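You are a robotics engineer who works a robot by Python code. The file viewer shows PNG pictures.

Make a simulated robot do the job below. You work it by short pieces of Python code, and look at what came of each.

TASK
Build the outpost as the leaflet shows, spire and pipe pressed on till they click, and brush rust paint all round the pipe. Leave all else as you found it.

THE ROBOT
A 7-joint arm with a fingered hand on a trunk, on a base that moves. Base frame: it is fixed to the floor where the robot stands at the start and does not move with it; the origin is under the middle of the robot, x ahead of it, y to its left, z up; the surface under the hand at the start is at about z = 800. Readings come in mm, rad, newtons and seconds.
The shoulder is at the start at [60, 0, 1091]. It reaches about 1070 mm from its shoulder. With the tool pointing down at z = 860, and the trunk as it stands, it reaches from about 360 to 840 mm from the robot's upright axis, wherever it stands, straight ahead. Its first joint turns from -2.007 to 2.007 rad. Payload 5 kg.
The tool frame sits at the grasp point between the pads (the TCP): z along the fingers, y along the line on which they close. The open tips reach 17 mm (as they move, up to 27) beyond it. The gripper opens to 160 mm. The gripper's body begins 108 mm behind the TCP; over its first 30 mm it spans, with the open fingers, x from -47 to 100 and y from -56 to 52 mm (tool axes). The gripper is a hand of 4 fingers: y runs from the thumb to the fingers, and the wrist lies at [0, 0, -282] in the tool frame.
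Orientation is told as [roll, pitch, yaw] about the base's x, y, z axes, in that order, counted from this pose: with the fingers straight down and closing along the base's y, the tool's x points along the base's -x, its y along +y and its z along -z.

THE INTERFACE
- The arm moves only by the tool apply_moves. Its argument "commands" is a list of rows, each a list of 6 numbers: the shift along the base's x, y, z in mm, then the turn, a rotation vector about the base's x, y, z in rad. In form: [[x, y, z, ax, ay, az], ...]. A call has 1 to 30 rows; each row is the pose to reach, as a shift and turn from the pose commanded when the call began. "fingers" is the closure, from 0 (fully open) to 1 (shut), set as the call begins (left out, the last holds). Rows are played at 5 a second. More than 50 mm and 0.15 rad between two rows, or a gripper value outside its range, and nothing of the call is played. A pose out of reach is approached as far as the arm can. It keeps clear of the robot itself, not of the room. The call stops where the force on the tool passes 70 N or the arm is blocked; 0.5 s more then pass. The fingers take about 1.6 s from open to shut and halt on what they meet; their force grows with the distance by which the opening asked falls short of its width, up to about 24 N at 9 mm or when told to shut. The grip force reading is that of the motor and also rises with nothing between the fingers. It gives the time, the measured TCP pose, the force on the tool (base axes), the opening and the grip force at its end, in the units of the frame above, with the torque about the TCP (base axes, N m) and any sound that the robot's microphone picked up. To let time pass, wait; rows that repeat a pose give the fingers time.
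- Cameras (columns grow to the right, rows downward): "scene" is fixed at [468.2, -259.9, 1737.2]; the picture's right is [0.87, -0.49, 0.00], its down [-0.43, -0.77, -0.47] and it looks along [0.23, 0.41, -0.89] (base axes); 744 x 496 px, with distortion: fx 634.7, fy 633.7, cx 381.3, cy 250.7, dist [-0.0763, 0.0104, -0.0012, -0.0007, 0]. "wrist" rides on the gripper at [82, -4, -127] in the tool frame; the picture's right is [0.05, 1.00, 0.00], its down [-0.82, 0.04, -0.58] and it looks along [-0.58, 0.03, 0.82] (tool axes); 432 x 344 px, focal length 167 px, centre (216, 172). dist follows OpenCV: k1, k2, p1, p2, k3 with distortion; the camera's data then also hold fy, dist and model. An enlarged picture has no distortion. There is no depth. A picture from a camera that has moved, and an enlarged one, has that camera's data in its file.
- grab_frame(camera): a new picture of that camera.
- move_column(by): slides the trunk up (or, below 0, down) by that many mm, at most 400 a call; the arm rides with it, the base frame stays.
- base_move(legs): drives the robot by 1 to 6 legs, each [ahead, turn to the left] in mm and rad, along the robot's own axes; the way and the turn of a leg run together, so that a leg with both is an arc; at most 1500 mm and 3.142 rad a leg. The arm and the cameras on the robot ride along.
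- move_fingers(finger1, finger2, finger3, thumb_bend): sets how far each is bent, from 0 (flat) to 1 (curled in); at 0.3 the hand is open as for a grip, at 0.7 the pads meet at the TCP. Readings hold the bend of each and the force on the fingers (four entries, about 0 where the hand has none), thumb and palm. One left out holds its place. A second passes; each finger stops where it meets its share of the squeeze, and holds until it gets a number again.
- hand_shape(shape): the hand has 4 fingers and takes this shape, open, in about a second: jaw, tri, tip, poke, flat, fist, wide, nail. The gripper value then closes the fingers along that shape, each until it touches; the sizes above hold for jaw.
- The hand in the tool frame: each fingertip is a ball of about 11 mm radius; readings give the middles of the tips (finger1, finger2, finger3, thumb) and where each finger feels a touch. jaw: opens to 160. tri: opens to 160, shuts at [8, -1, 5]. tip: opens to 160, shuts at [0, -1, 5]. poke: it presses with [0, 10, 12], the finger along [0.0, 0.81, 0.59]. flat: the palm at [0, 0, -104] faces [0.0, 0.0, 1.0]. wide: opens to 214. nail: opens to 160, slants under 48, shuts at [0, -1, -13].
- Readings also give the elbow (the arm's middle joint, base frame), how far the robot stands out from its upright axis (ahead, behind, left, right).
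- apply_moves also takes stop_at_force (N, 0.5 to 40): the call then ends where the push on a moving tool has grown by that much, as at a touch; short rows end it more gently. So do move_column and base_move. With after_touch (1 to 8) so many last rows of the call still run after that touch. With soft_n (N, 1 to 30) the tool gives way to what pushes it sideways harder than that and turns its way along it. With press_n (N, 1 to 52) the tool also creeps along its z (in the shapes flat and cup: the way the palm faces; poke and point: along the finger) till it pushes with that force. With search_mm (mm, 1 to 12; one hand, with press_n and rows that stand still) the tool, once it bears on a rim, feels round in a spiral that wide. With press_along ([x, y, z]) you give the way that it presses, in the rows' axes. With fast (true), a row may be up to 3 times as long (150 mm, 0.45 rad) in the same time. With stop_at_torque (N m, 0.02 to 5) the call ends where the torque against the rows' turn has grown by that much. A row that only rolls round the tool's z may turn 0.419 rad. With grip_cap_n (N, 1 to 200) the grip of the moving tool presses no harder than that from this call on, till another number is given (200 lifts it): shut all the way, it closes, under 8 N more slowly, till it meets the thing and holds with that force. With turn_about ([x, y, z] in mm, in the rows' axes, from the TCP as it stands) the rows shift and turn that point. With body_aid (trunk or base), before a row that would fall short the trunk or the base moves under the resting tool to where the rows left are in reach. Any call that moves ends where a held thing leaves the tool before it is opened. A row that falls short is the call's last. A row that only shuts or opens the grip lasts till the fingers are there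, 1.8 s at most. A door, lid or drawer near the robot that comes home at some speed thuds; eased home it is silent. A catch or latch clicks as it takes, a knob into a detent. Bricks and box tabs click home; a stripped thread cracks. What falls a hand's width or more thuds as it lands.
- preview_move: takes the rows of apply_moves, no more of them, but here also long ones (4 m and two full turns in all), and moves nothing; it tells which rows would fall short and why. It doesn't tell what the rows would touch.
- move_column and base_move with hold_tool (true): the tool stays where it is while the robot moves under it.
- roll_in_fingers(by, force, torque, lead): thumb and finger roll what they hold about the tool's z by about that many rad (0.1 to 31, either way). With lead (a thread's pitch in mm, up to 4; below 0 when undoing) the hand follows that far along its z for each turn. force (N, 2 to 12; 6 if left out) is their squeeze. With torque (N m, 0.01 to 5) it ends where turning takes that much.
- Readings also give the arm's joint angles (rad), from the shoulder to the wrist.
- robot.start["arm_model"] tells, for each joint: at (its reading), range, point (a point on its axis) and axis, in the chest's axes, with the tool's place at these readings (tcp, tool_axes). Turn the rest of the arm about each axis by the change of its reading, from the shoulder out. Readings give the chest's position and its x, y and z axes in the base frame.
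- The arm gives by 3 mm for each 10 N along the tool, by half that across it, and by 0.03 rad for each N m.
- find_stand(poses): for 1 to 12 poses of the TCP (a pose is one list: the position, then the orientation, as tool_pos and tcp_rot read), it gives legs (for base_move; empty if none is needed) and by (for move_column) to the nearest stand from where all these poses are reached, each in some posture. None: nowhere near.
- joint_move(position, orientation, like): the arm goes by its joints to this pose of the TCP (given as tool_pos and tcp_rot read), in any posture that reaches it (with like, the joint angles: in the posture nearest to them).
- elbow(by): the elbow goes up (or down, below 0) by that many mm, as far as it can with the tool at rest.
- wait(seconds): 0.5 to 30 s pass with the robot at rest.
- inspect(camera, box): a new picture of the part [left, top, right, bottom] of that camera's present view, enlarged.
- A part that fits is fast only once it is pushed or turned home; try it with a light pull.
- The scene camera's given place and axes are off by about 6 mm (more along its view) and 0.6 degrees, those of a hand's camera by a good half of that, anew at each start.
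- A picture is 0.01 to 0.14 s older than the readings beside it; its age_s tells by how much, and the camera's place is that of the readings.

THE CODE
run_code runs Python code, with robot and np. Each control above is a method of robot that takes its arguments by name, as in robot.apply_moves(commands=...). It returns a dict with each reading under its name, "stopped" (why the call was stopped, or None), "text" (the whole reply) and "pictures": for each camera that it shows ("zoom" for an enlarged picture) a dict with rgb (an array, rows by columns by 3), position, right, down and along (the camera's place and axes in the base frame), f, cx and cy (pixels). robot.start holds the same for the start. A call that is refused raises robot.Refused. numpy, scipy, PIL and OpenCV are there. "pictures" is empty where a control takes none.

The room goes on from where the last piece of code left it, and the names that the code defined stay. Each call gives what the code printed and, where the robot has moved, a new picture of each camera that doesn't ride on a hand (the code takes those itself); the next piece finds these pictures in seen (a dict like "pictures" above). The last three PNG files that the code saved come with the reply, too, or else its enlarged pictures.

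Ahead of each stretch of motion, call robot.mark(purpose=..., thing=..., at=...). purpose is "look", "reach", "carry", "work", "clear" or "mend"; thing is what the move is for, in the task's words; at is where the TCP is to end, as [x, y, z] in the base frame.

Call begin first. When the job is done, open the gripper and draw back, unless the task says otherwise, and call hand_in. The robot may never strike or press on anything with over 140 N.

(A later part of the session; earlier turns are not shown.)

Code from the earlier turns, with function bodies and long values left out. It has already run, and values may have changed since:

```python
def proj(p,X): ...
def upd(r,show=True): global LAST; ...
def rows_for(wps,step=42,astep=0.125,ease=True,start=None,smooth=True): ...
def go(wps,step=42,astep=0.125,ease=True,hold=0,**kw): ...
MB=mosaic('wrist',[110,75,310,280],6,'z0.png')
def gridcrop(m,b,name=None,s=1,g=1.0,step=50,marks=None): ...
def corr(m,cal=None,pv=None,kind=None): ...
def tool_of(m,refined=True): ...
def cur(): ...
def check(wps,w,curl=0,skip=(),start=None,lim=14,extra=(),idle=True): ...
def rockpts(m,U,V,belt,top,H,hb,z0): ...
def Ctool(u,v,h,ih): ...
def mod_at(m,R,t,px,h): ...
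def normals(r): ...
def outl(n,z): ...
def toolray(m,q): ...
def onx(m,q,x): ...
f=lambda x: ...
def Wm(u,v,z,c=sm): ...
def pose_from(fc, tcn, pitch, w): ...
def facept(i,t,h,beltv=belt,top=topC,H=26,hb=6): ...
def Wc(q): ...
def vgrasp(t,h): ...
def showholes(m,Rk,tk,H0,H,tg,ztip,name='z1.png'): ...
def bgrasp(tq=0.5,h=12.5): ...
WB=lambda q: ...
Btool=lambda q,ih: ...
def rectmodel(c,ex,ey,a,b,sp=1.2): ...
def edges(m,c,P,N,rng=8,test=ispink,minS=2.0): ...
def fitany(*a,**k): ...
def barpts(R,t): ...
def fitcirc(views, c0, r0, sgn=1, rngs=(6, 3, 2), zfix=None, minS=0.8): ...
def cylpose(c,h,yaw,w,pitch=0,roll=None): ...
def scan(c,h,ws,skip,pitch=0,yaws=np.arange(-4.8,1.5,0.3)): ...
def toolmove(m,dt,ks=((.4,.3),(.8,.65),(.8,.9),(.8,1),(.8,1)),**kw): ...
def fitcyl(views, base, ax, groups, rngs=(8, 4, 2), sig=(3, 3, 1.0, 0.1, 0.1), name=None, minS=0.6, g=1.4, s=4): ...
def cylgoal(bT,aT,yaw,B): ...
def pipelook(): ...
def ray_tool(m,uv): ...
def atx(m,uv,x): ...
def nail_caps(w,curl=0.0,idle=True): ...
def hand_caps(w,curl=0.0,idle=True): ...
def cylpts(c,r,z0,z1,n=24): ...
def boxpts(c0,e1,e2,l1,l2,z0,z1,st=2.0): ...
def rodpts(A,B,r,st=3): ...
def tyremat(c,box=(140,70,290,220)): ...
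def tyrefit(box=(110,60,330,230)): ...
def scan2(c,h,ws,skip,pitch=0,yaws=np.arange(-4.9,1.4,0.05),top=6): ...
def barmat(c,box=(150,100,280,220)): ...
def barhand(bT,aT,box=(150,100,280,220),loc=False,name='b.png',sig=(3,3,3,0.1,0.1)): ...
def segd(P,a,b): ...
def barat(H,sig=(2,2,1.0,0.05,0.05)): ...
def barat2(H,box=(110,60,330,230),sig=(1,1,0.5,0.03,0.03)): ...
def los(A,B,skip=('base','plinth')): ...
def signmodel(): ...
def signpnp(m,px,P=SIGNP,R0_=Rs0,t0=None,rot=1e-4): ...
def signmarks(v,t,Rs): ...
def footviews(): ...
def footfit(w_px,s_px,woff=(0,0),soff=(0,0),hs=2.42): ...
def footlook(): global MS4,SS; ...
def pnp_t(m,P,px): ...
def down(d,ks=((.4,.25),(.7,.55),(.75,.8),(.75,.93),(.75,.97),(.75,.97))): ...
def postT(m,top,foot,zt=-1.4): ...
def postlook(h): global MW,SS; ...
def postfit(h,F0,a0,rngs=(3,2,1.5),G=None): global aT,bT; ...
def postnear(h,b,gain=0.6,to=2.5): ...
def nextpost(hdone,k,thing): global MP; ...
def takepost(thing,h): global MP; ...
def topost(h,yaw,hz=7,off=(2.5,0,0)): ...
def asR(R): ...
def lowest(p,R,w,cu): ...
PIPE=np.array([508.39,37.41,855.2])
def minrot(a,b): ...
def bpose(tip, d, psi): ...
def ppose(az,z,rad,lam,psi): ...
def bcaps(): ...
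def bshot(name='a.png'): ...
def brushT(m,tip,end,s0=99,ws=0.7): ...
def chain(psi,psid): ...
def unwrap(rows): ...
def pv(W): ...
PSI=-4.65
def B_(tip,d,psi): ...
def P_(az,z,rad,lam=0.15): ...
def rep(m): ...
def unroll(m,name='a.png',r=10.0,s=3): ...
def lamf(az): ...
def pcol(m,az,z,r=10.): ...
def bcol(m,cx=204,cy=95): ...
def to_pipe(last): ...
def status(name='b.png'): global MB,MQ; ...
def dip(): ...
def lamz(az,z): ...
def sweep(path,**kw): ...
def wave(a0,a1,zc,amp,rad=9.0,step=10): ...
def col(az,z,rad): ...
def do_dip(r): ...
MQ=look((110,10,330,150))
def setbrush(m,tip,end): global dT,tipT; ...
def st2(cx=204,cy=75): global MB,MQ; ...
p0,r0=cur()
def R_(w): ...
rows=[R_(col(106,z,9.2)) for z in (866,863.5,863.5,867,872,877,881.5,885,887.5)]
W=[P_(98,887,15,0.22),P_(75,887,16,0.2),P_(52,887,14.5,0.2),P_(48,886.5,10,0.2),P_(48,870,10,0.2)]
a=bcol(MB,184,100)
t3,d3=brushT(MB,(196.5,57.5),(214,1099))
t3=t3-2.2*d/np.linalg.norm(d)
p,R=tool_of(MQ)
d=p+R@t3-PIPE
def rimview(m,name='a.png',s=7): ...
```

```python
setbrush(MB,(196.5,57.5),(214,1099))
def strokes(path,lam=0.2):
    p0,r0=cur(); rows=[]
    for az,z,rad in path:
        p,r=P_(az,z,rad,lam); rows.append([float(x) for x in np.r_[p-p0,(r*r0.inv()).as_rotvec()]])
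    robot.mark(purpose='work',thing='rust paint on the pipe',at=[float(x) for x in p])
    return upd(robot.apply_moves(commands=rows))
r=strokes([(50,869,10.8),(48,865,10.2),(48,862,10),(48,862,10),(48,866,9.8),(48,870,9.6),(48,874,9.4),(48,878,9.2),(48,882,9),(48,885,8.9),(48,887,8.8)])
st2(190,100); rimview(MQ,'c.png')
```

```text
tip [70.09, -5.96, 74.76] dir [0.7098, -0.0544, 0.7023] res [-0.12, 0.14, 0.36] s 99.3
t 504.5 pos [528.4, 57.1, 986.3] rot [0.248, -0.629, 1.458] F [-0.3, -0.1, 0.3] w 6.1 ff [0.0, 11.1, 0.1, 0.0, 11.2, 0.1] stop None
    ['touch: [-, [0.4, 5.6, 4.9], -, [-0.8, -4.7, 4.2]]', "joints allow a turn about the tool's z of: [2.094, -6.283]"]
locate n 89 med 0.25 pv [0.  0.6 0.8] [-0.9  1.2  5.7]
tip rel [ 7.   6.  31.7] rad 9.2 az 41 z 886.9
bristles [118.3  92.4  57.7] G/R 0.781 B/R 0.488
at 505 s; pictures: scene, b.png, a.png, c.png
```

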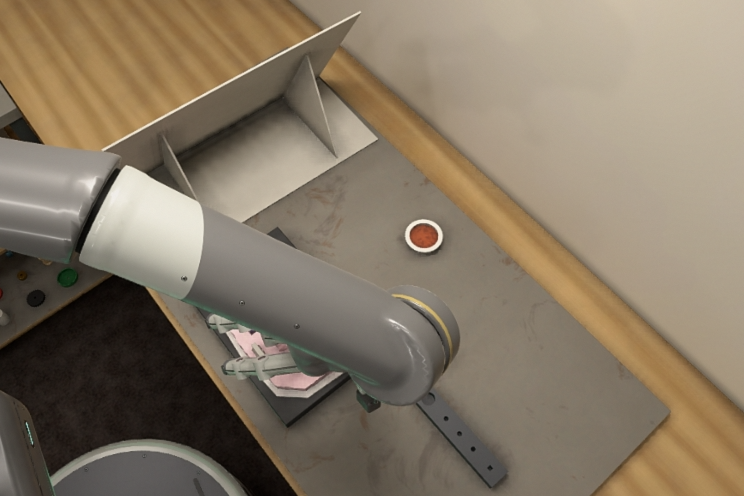

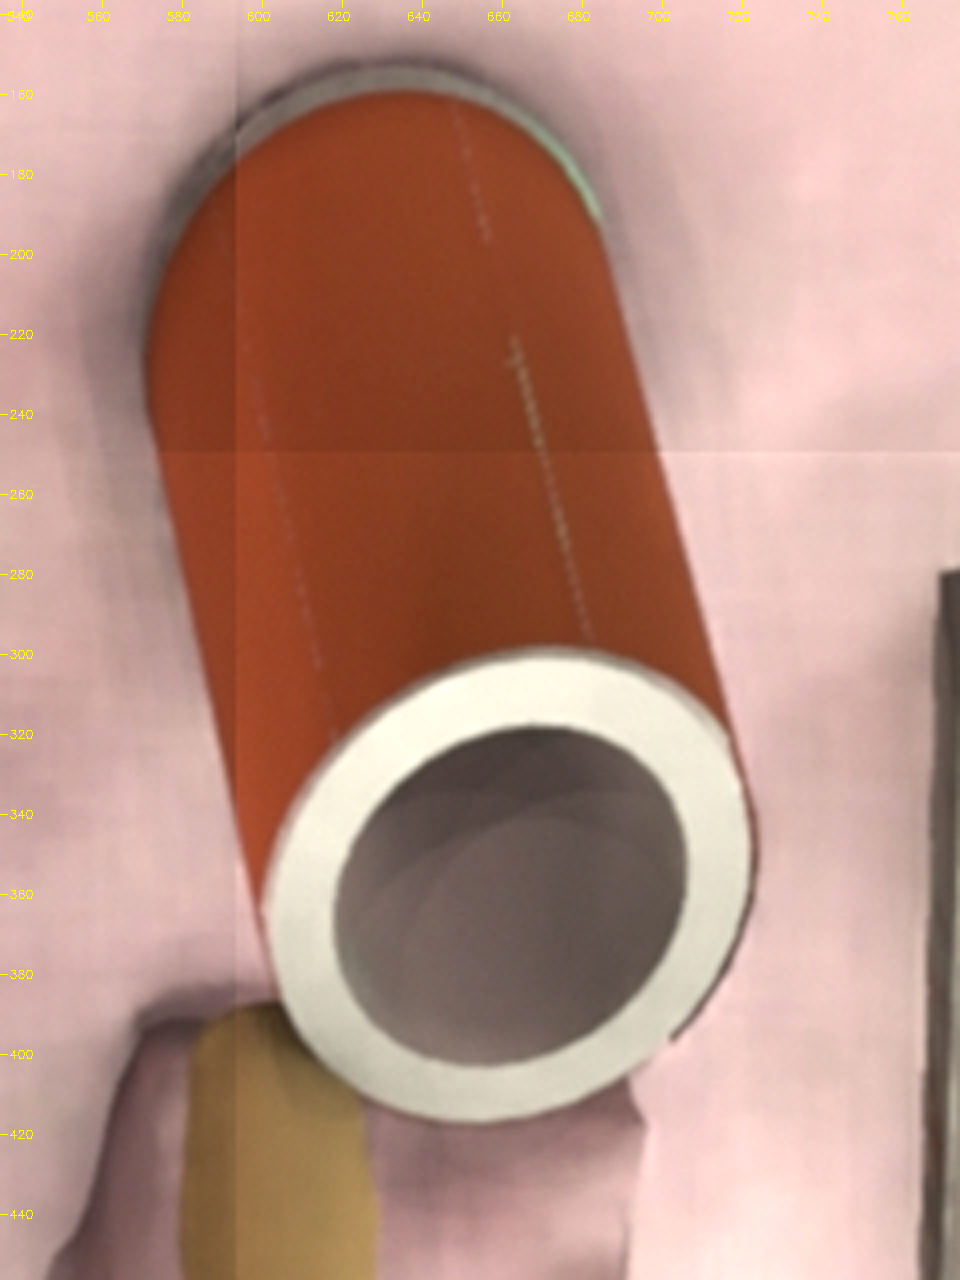

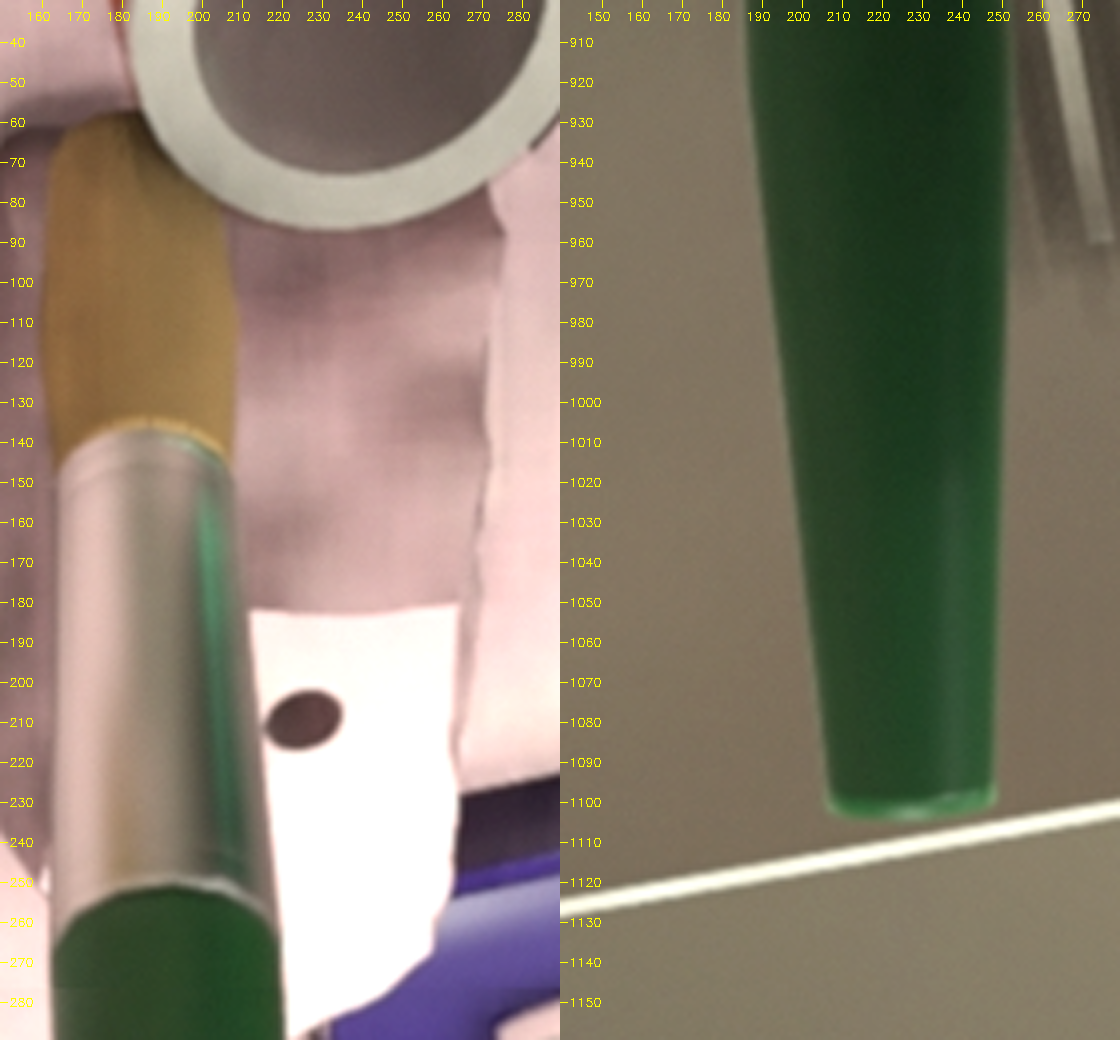

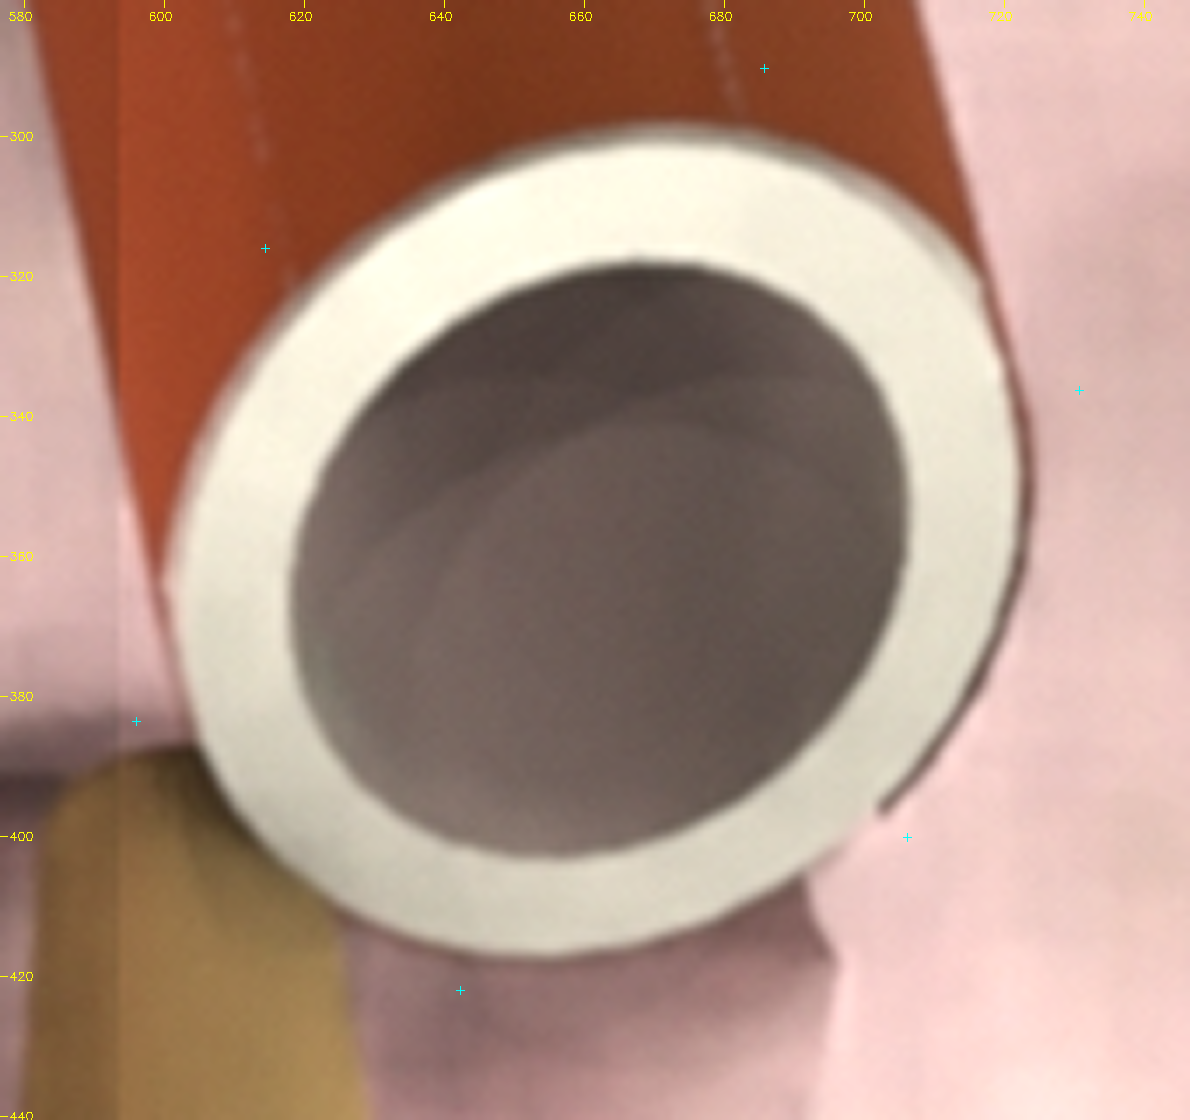

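```python
W=[P_(44,898,14,0.18),B_((514,22,901),[-.05,0,-1],PSI),B_((526,-14,897),[-.05,.1,-1],PSI)]+dip()[2:]
check(W,6,1.65,skip=('brush',),extra=bcaps(),lim=25); print(pv(W))
robot.mark(purpose='carry',thing='brush to the rust paint',at=[float(x) for x in W[-1][0]])
r=go(W,step=34)
SP5=do_dip(r)
```

```text
clear: {'pipe': (5.2, 'bristle', [531, 57, 993]), 'dish': (10.6, 'bristle', [760, 170, 926]), 'tower': (17.9, 'thtip', [531, 57, 993]), 'sign': (18.2, 'bristle', [528, 47, 999])}
every row is in reach
t 508.4 pos [759.0, 170.6, 926.0] rot [-0.11, -0.485, 1.945] F [0.5, 0.2, 0.1] w 6.1 ff [0.1, 10.8, 0.0, 0.1, 10.9, 0.0] stop None
    ['touch: [-, [-0.4, 5.6, 4.9], -, [0.2, -5.2, 3.9]]', "joints allow a turn about the tool's z of: [1.745, -5.585]"]
8.507608645643131
t 509.8 pos [758.3, 172.2, 919.4] rot [-0.11, -0.485, 1.945] F [-0.5, -0.3, 0.8] w 6.5 ff [0.0, 11.4, 0.1, 0.0, 11.4, 0.0] stop stopped in row 5: the force on the tool changed by as much as was asked; the commanded pose now lies on the row's line, as far along as the tool got
    ['touch: [-, [0.0, 5.2, 5.0], -, [0.4, -4.7, 4.2]]', "joints allow a turn about the tool's z of: [1.745, -5.585]", "stopped in row 5: the force on the tool changed by as much as was asked; the commanded pose now lies on the row's line, as far along as the tool got"]
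touch [92.2 49.8 29.6] 0.5403896573546696
at 510 s; pictures: scene, a.png, b.png
```

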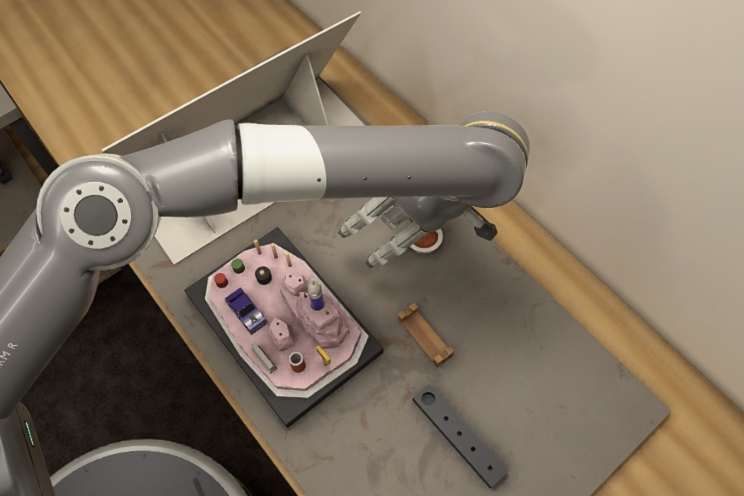

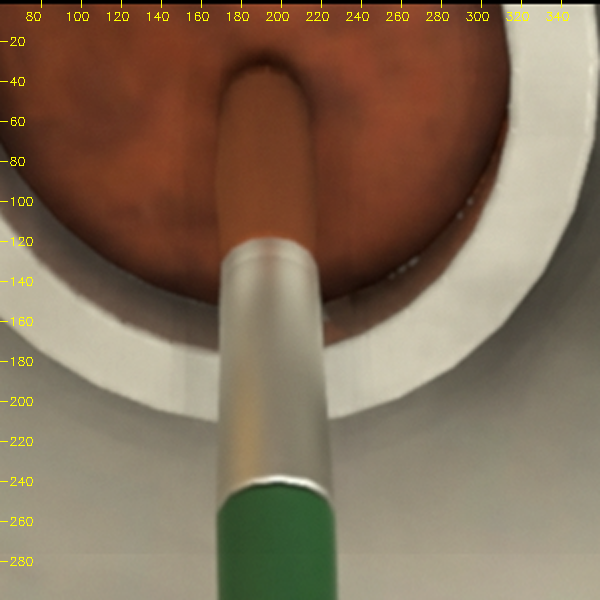

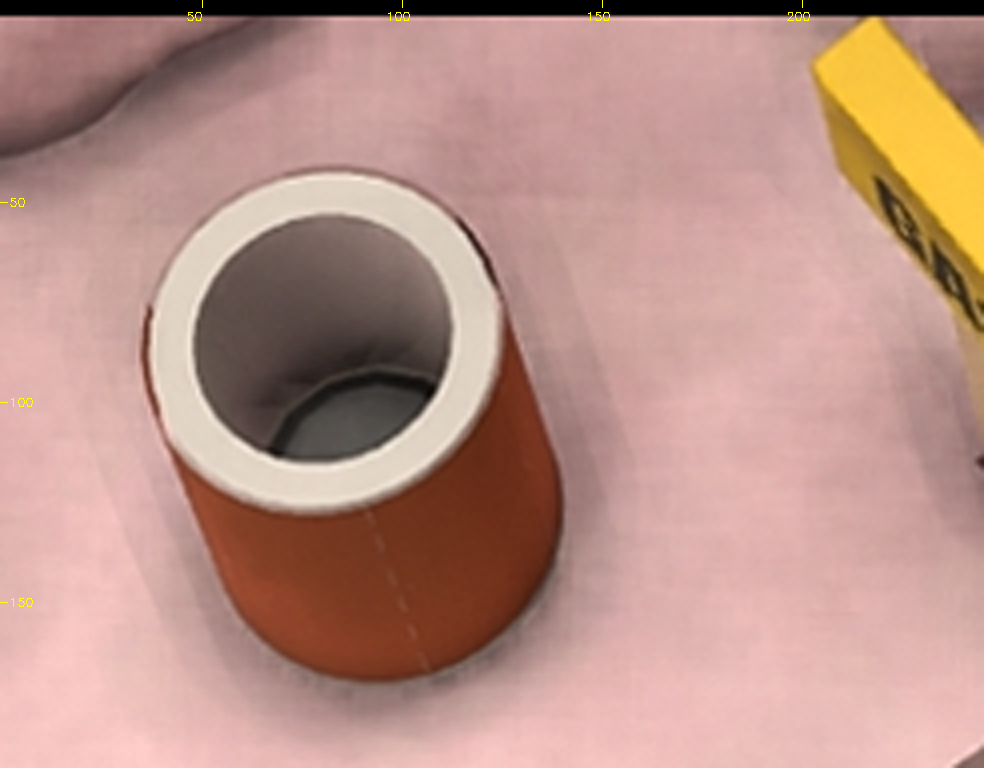

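```python
W=to_pipe([B_((524,-12,899),[-.05,.1,-1],PSI),B_((513,24,902),[-.05,0,-1],PSI),P_(48,898,17,0.2)])
check(W,6,1.65,skip=('brush','dish'),extra=bcaps(),lim=25); print(pv(W))
robot.mark(purpose='carry',thing='brush to the pipe',at=[float(x) for x in W[-1][0]])
r=go(W,step=36)
st2(196,85)
```

```text
clear: {'pipe': (9.7, 'bristle', [530, 55, 998]), 'tower': (14.9, 'thtip', [533, 63, 997]), 'sign': (18.4, 'bristle', [527, 48, 999])}
every row is in reach
t 513.4 pos [534.2, 63.7, 997.4] rot [0.245, -0.638, 1.468] F [-0.5, -0.7, -0.4] w 6.6 ff [0.1, 10.6, 0.0, 0.0, 10.6, 0.0] stop None
    ['touch: [-, [-0.1, 4.3, 5.0], -, [0.6, -5.4, 4.5]]', "joints allow a turn about the tool's z of: [2.094, -6.283]"]
locate n 78 med 0.26 pv [ 0.  -0.8  0.7] [-0.8 -0.2  3.8]
tip rel [12.2 12.1 43.8] rad 17.2 az 45 z 899.0
bristles [90.6 48.9 28. ] G/R 0.539 B/R 0.309
at 513 s; pictures: scene, b.png, a.png
```

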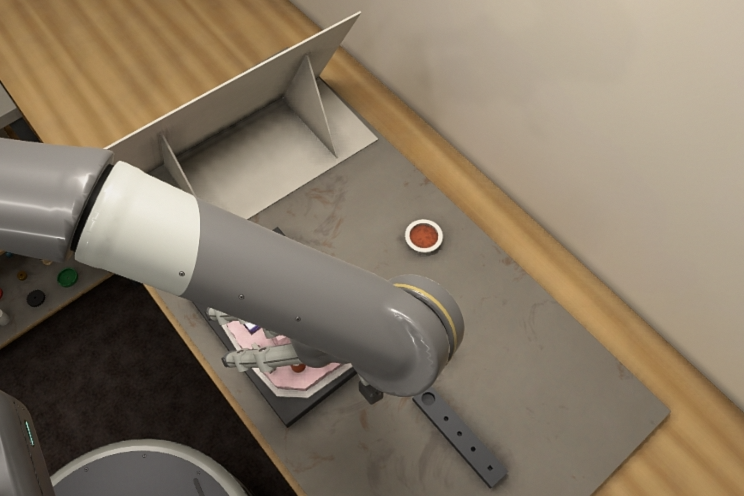

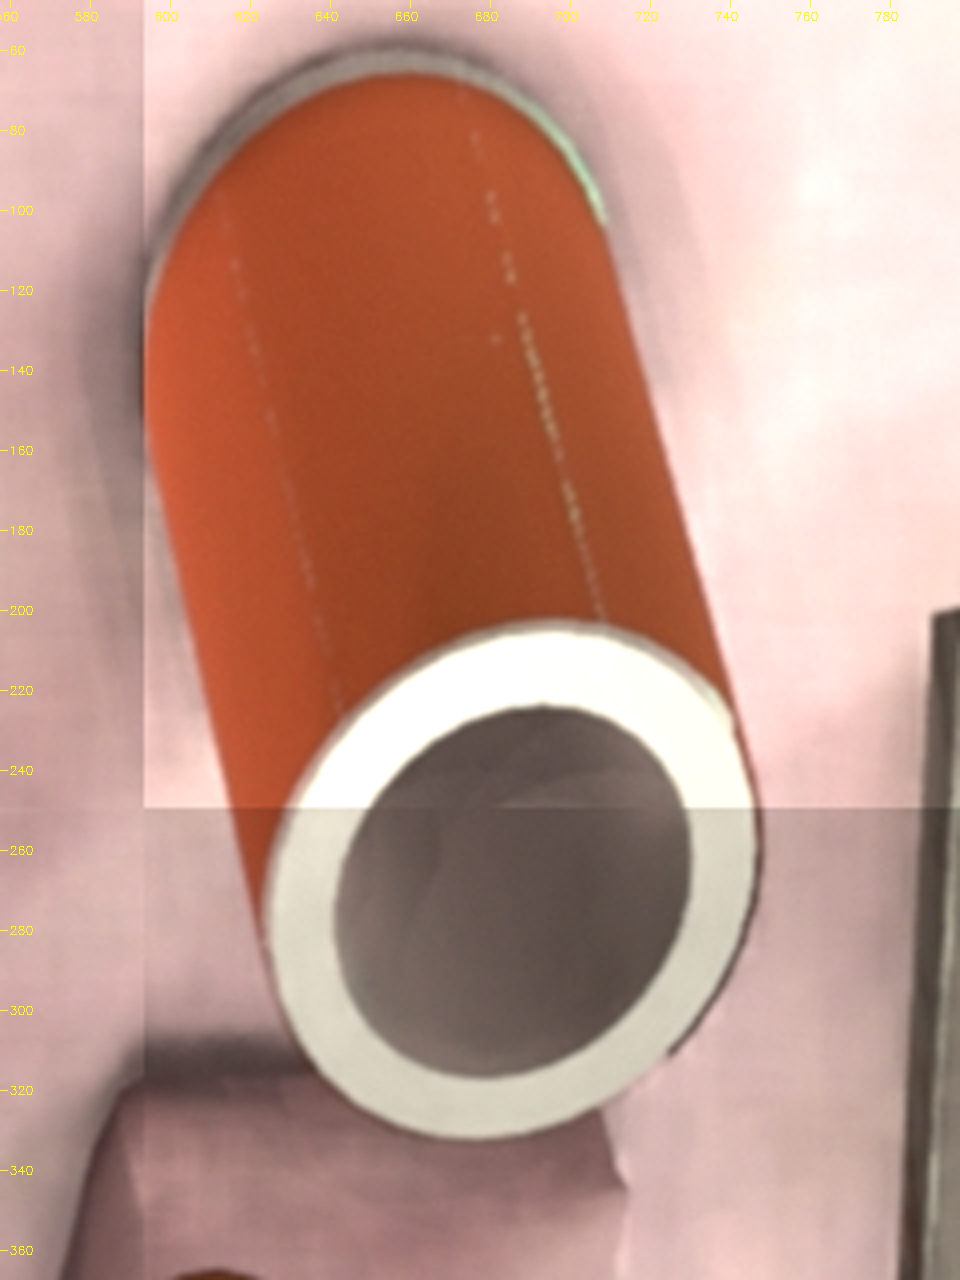

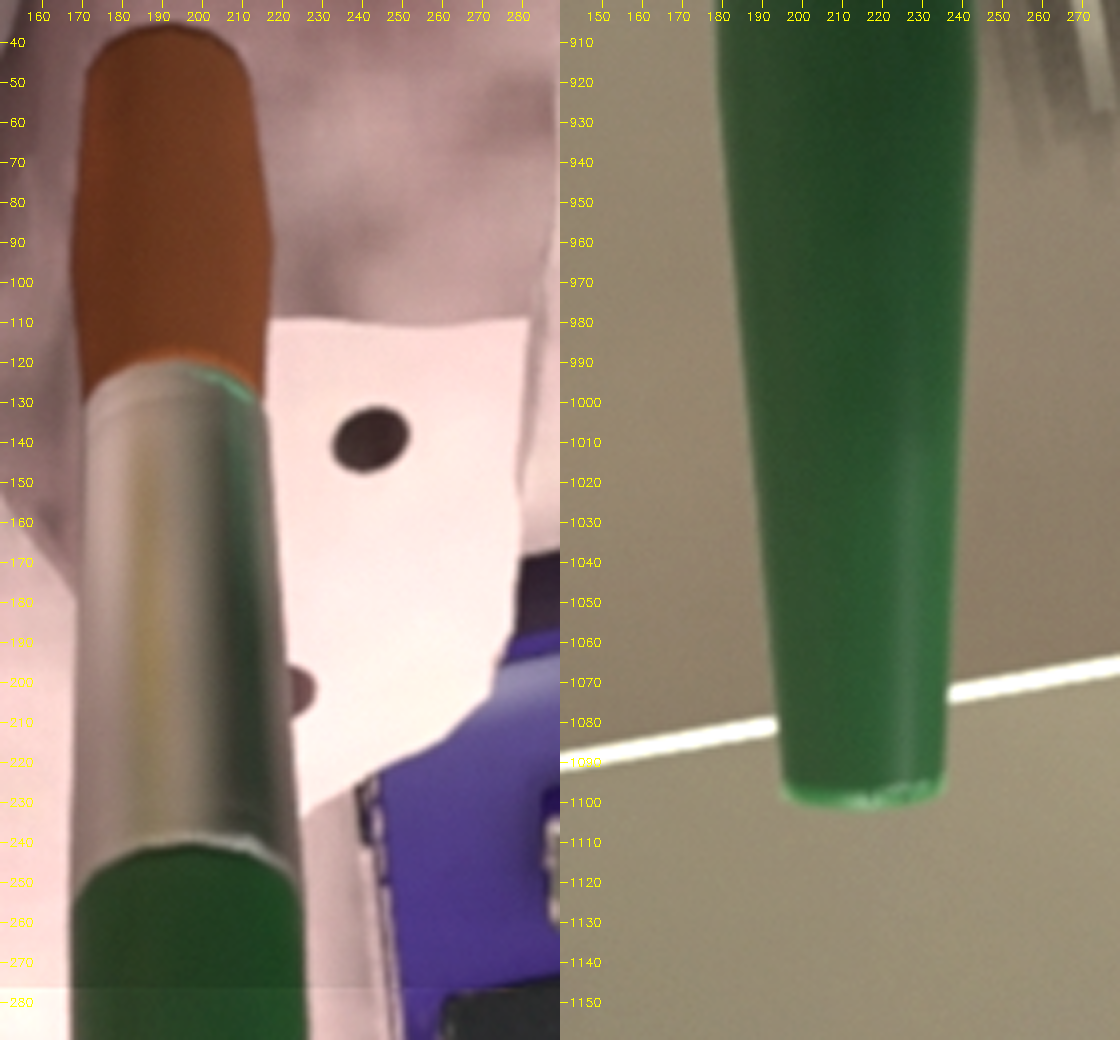

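```python
setbrush(MB,(191.5,48),(215.5,1098))
r=strokes([(48,893,16),(48,888,14),(48,886,10.8),(48,882,10.2),(48,878,9.9),(48,874,9.6),(48,870,9.3),(48,866,9.0),(48,862,8.8),(48,861.5,8.7),(48,866,8.6),(48,870,8.5),(50,872,13),(62,872,17),(80,871,18),(98,870,18),(106,869,18)])
st2(190,150); rimview(MQ,'c.png')
```

```text
tip [71.47, -6.84, 72.99] dir [0.7248, -0.0612, 0.6863] res [-0.03, 0.04, 0.09] s 99.1
t 517.1 pos [498.0, 73.1, 968.0] rot [0.026, -0.619, 1.608] F [0.3, 0.0, 0.3] w 6.7 ff [0.0, 10.7, 0.0, 0.1, 10.6, 0.0] stop None
    ['touch: [-, [-0.2, 4.0, 4.6], -, [-0.4, -5.9, 3.8]]', "joints allow a turn about the tool's z of: [2.269, -5.061]"]
locate n 85 med 0.29 pv [-0.   0.1  0.3] [0.5 0.1 2.8]
tip rel [-4.5 16.6 13.4] rad 17.2 az 105 z 868.6
bristles [191.5 162.6 154. ] G/R 0.849 B/R 0.804
at 517 s; pictures: scene, b.png, a.png, c.png
```

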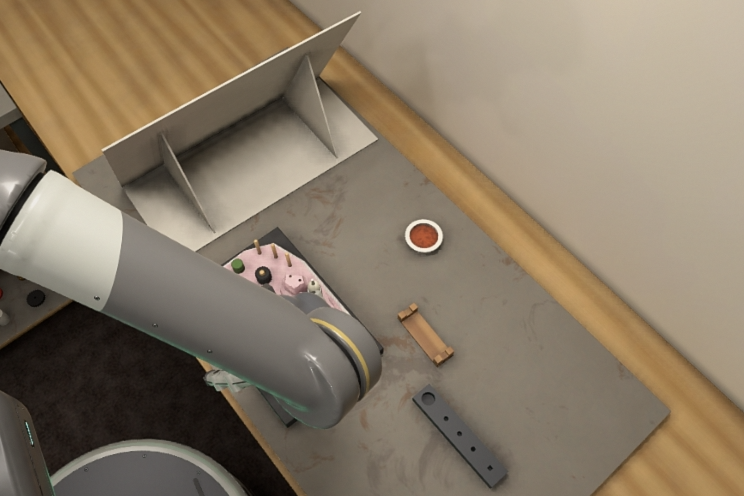

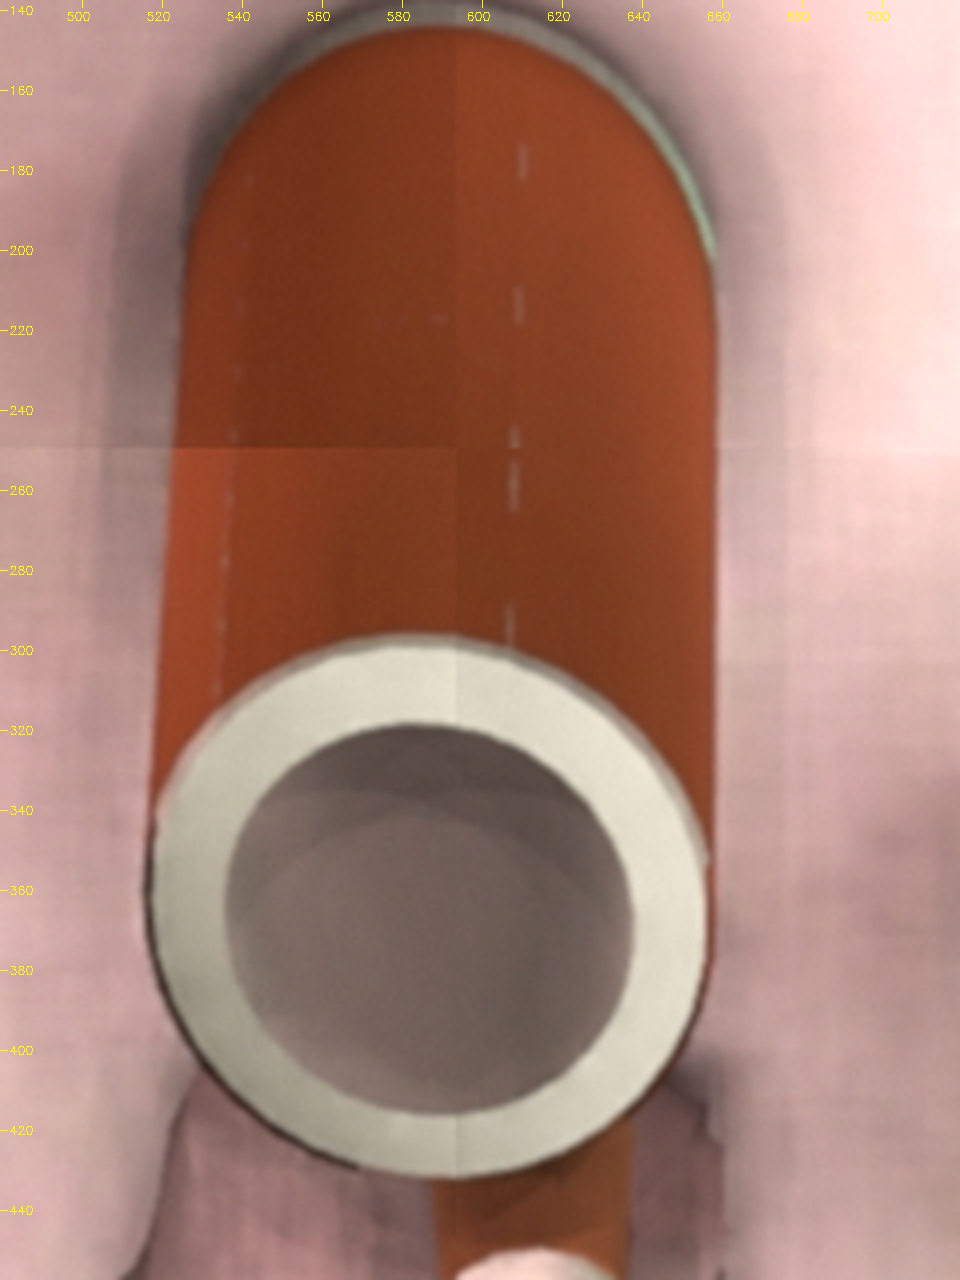

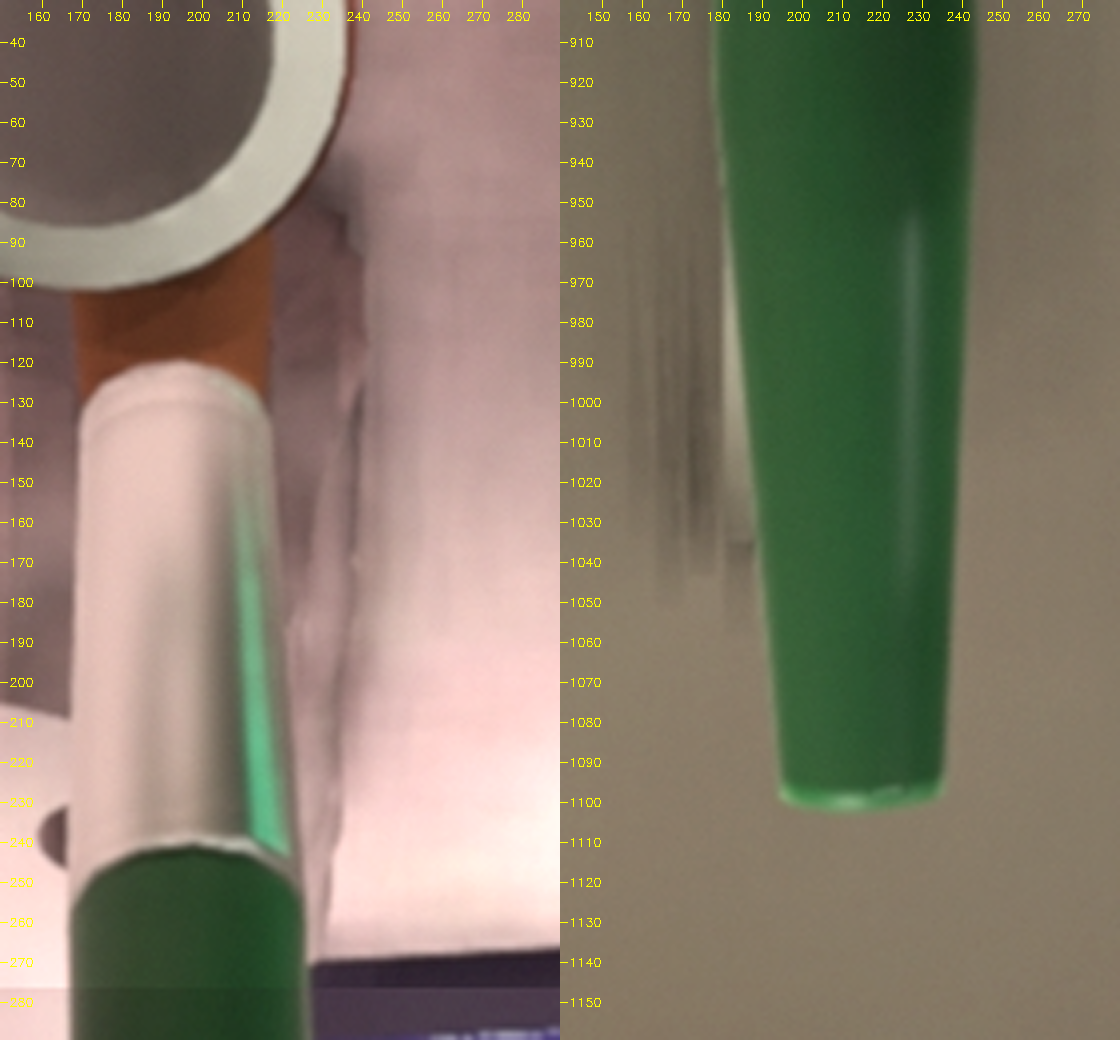

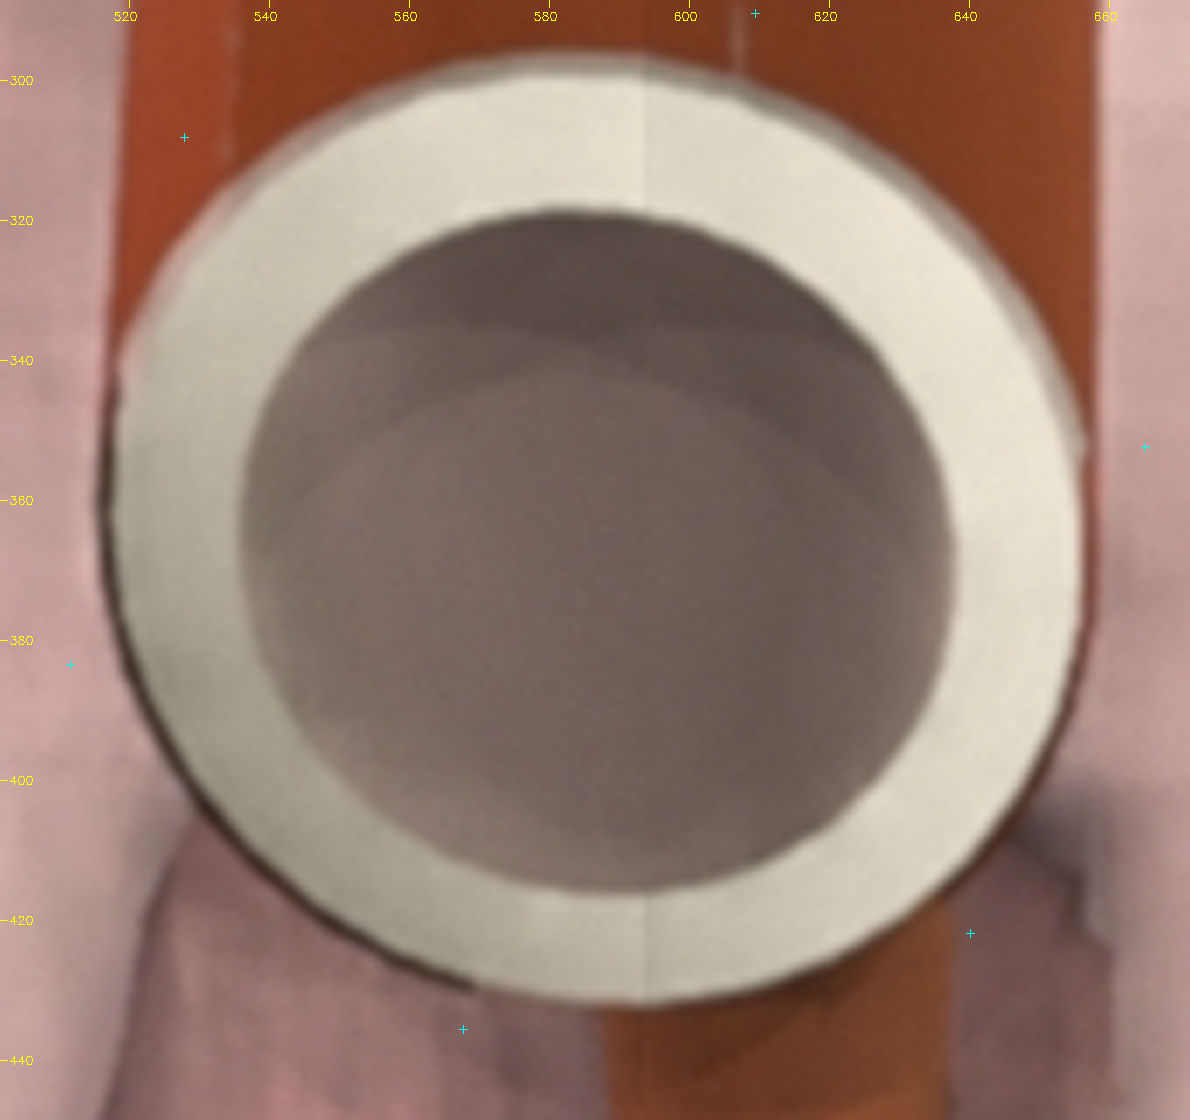

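```python
a=bcol(MB,205,104); print('before',MB['rgb'][100:116,202:214].reshape(-1,3).mean(0))
r=strokes([(107,871,14),(107,871,10.8),(107,868,10),(107,864.5,9.6),(107,861.5,9.3),(107,861.5,9.1),(107,865,8.9),(107,869,8.7),(107,873,8.5),(107,877,8.3),(107,881,8.1),(107,884.5,8.0),(107,886,7.9)])
st2(192,110); rimview(MQ,'c.png')
```

```text
before [88.8 50.2 32.1]
t 520.0 pos [499.2, 63.0, 984.7] rot [0.014, -0.622, 1.616] F [-0.5, 0.2, 0.2] w 6.7 ff [0.0, 10.5, 0.1, 0.1, 10.6, 0.1] stop None
    ['touch: [-, [-0.7, 4.1, 5.1], -, [-1.2, -4.8, 4.1]]', "joints allow a turn about the tool's z of: [2.269, -5.061]"]
locate n 102 med 0.21 pv [0.4 0.4 0.6] [-0.1  0.9  4.9]
tip rel [-3.2  6.8 31.8] rad 7.5 az 115 z 887.0
bristles [97.5 61.3 37.6] G/R 0.628 B/R 0.385
at 520 s; pictures: scene, b.png, a.png, c.png
```

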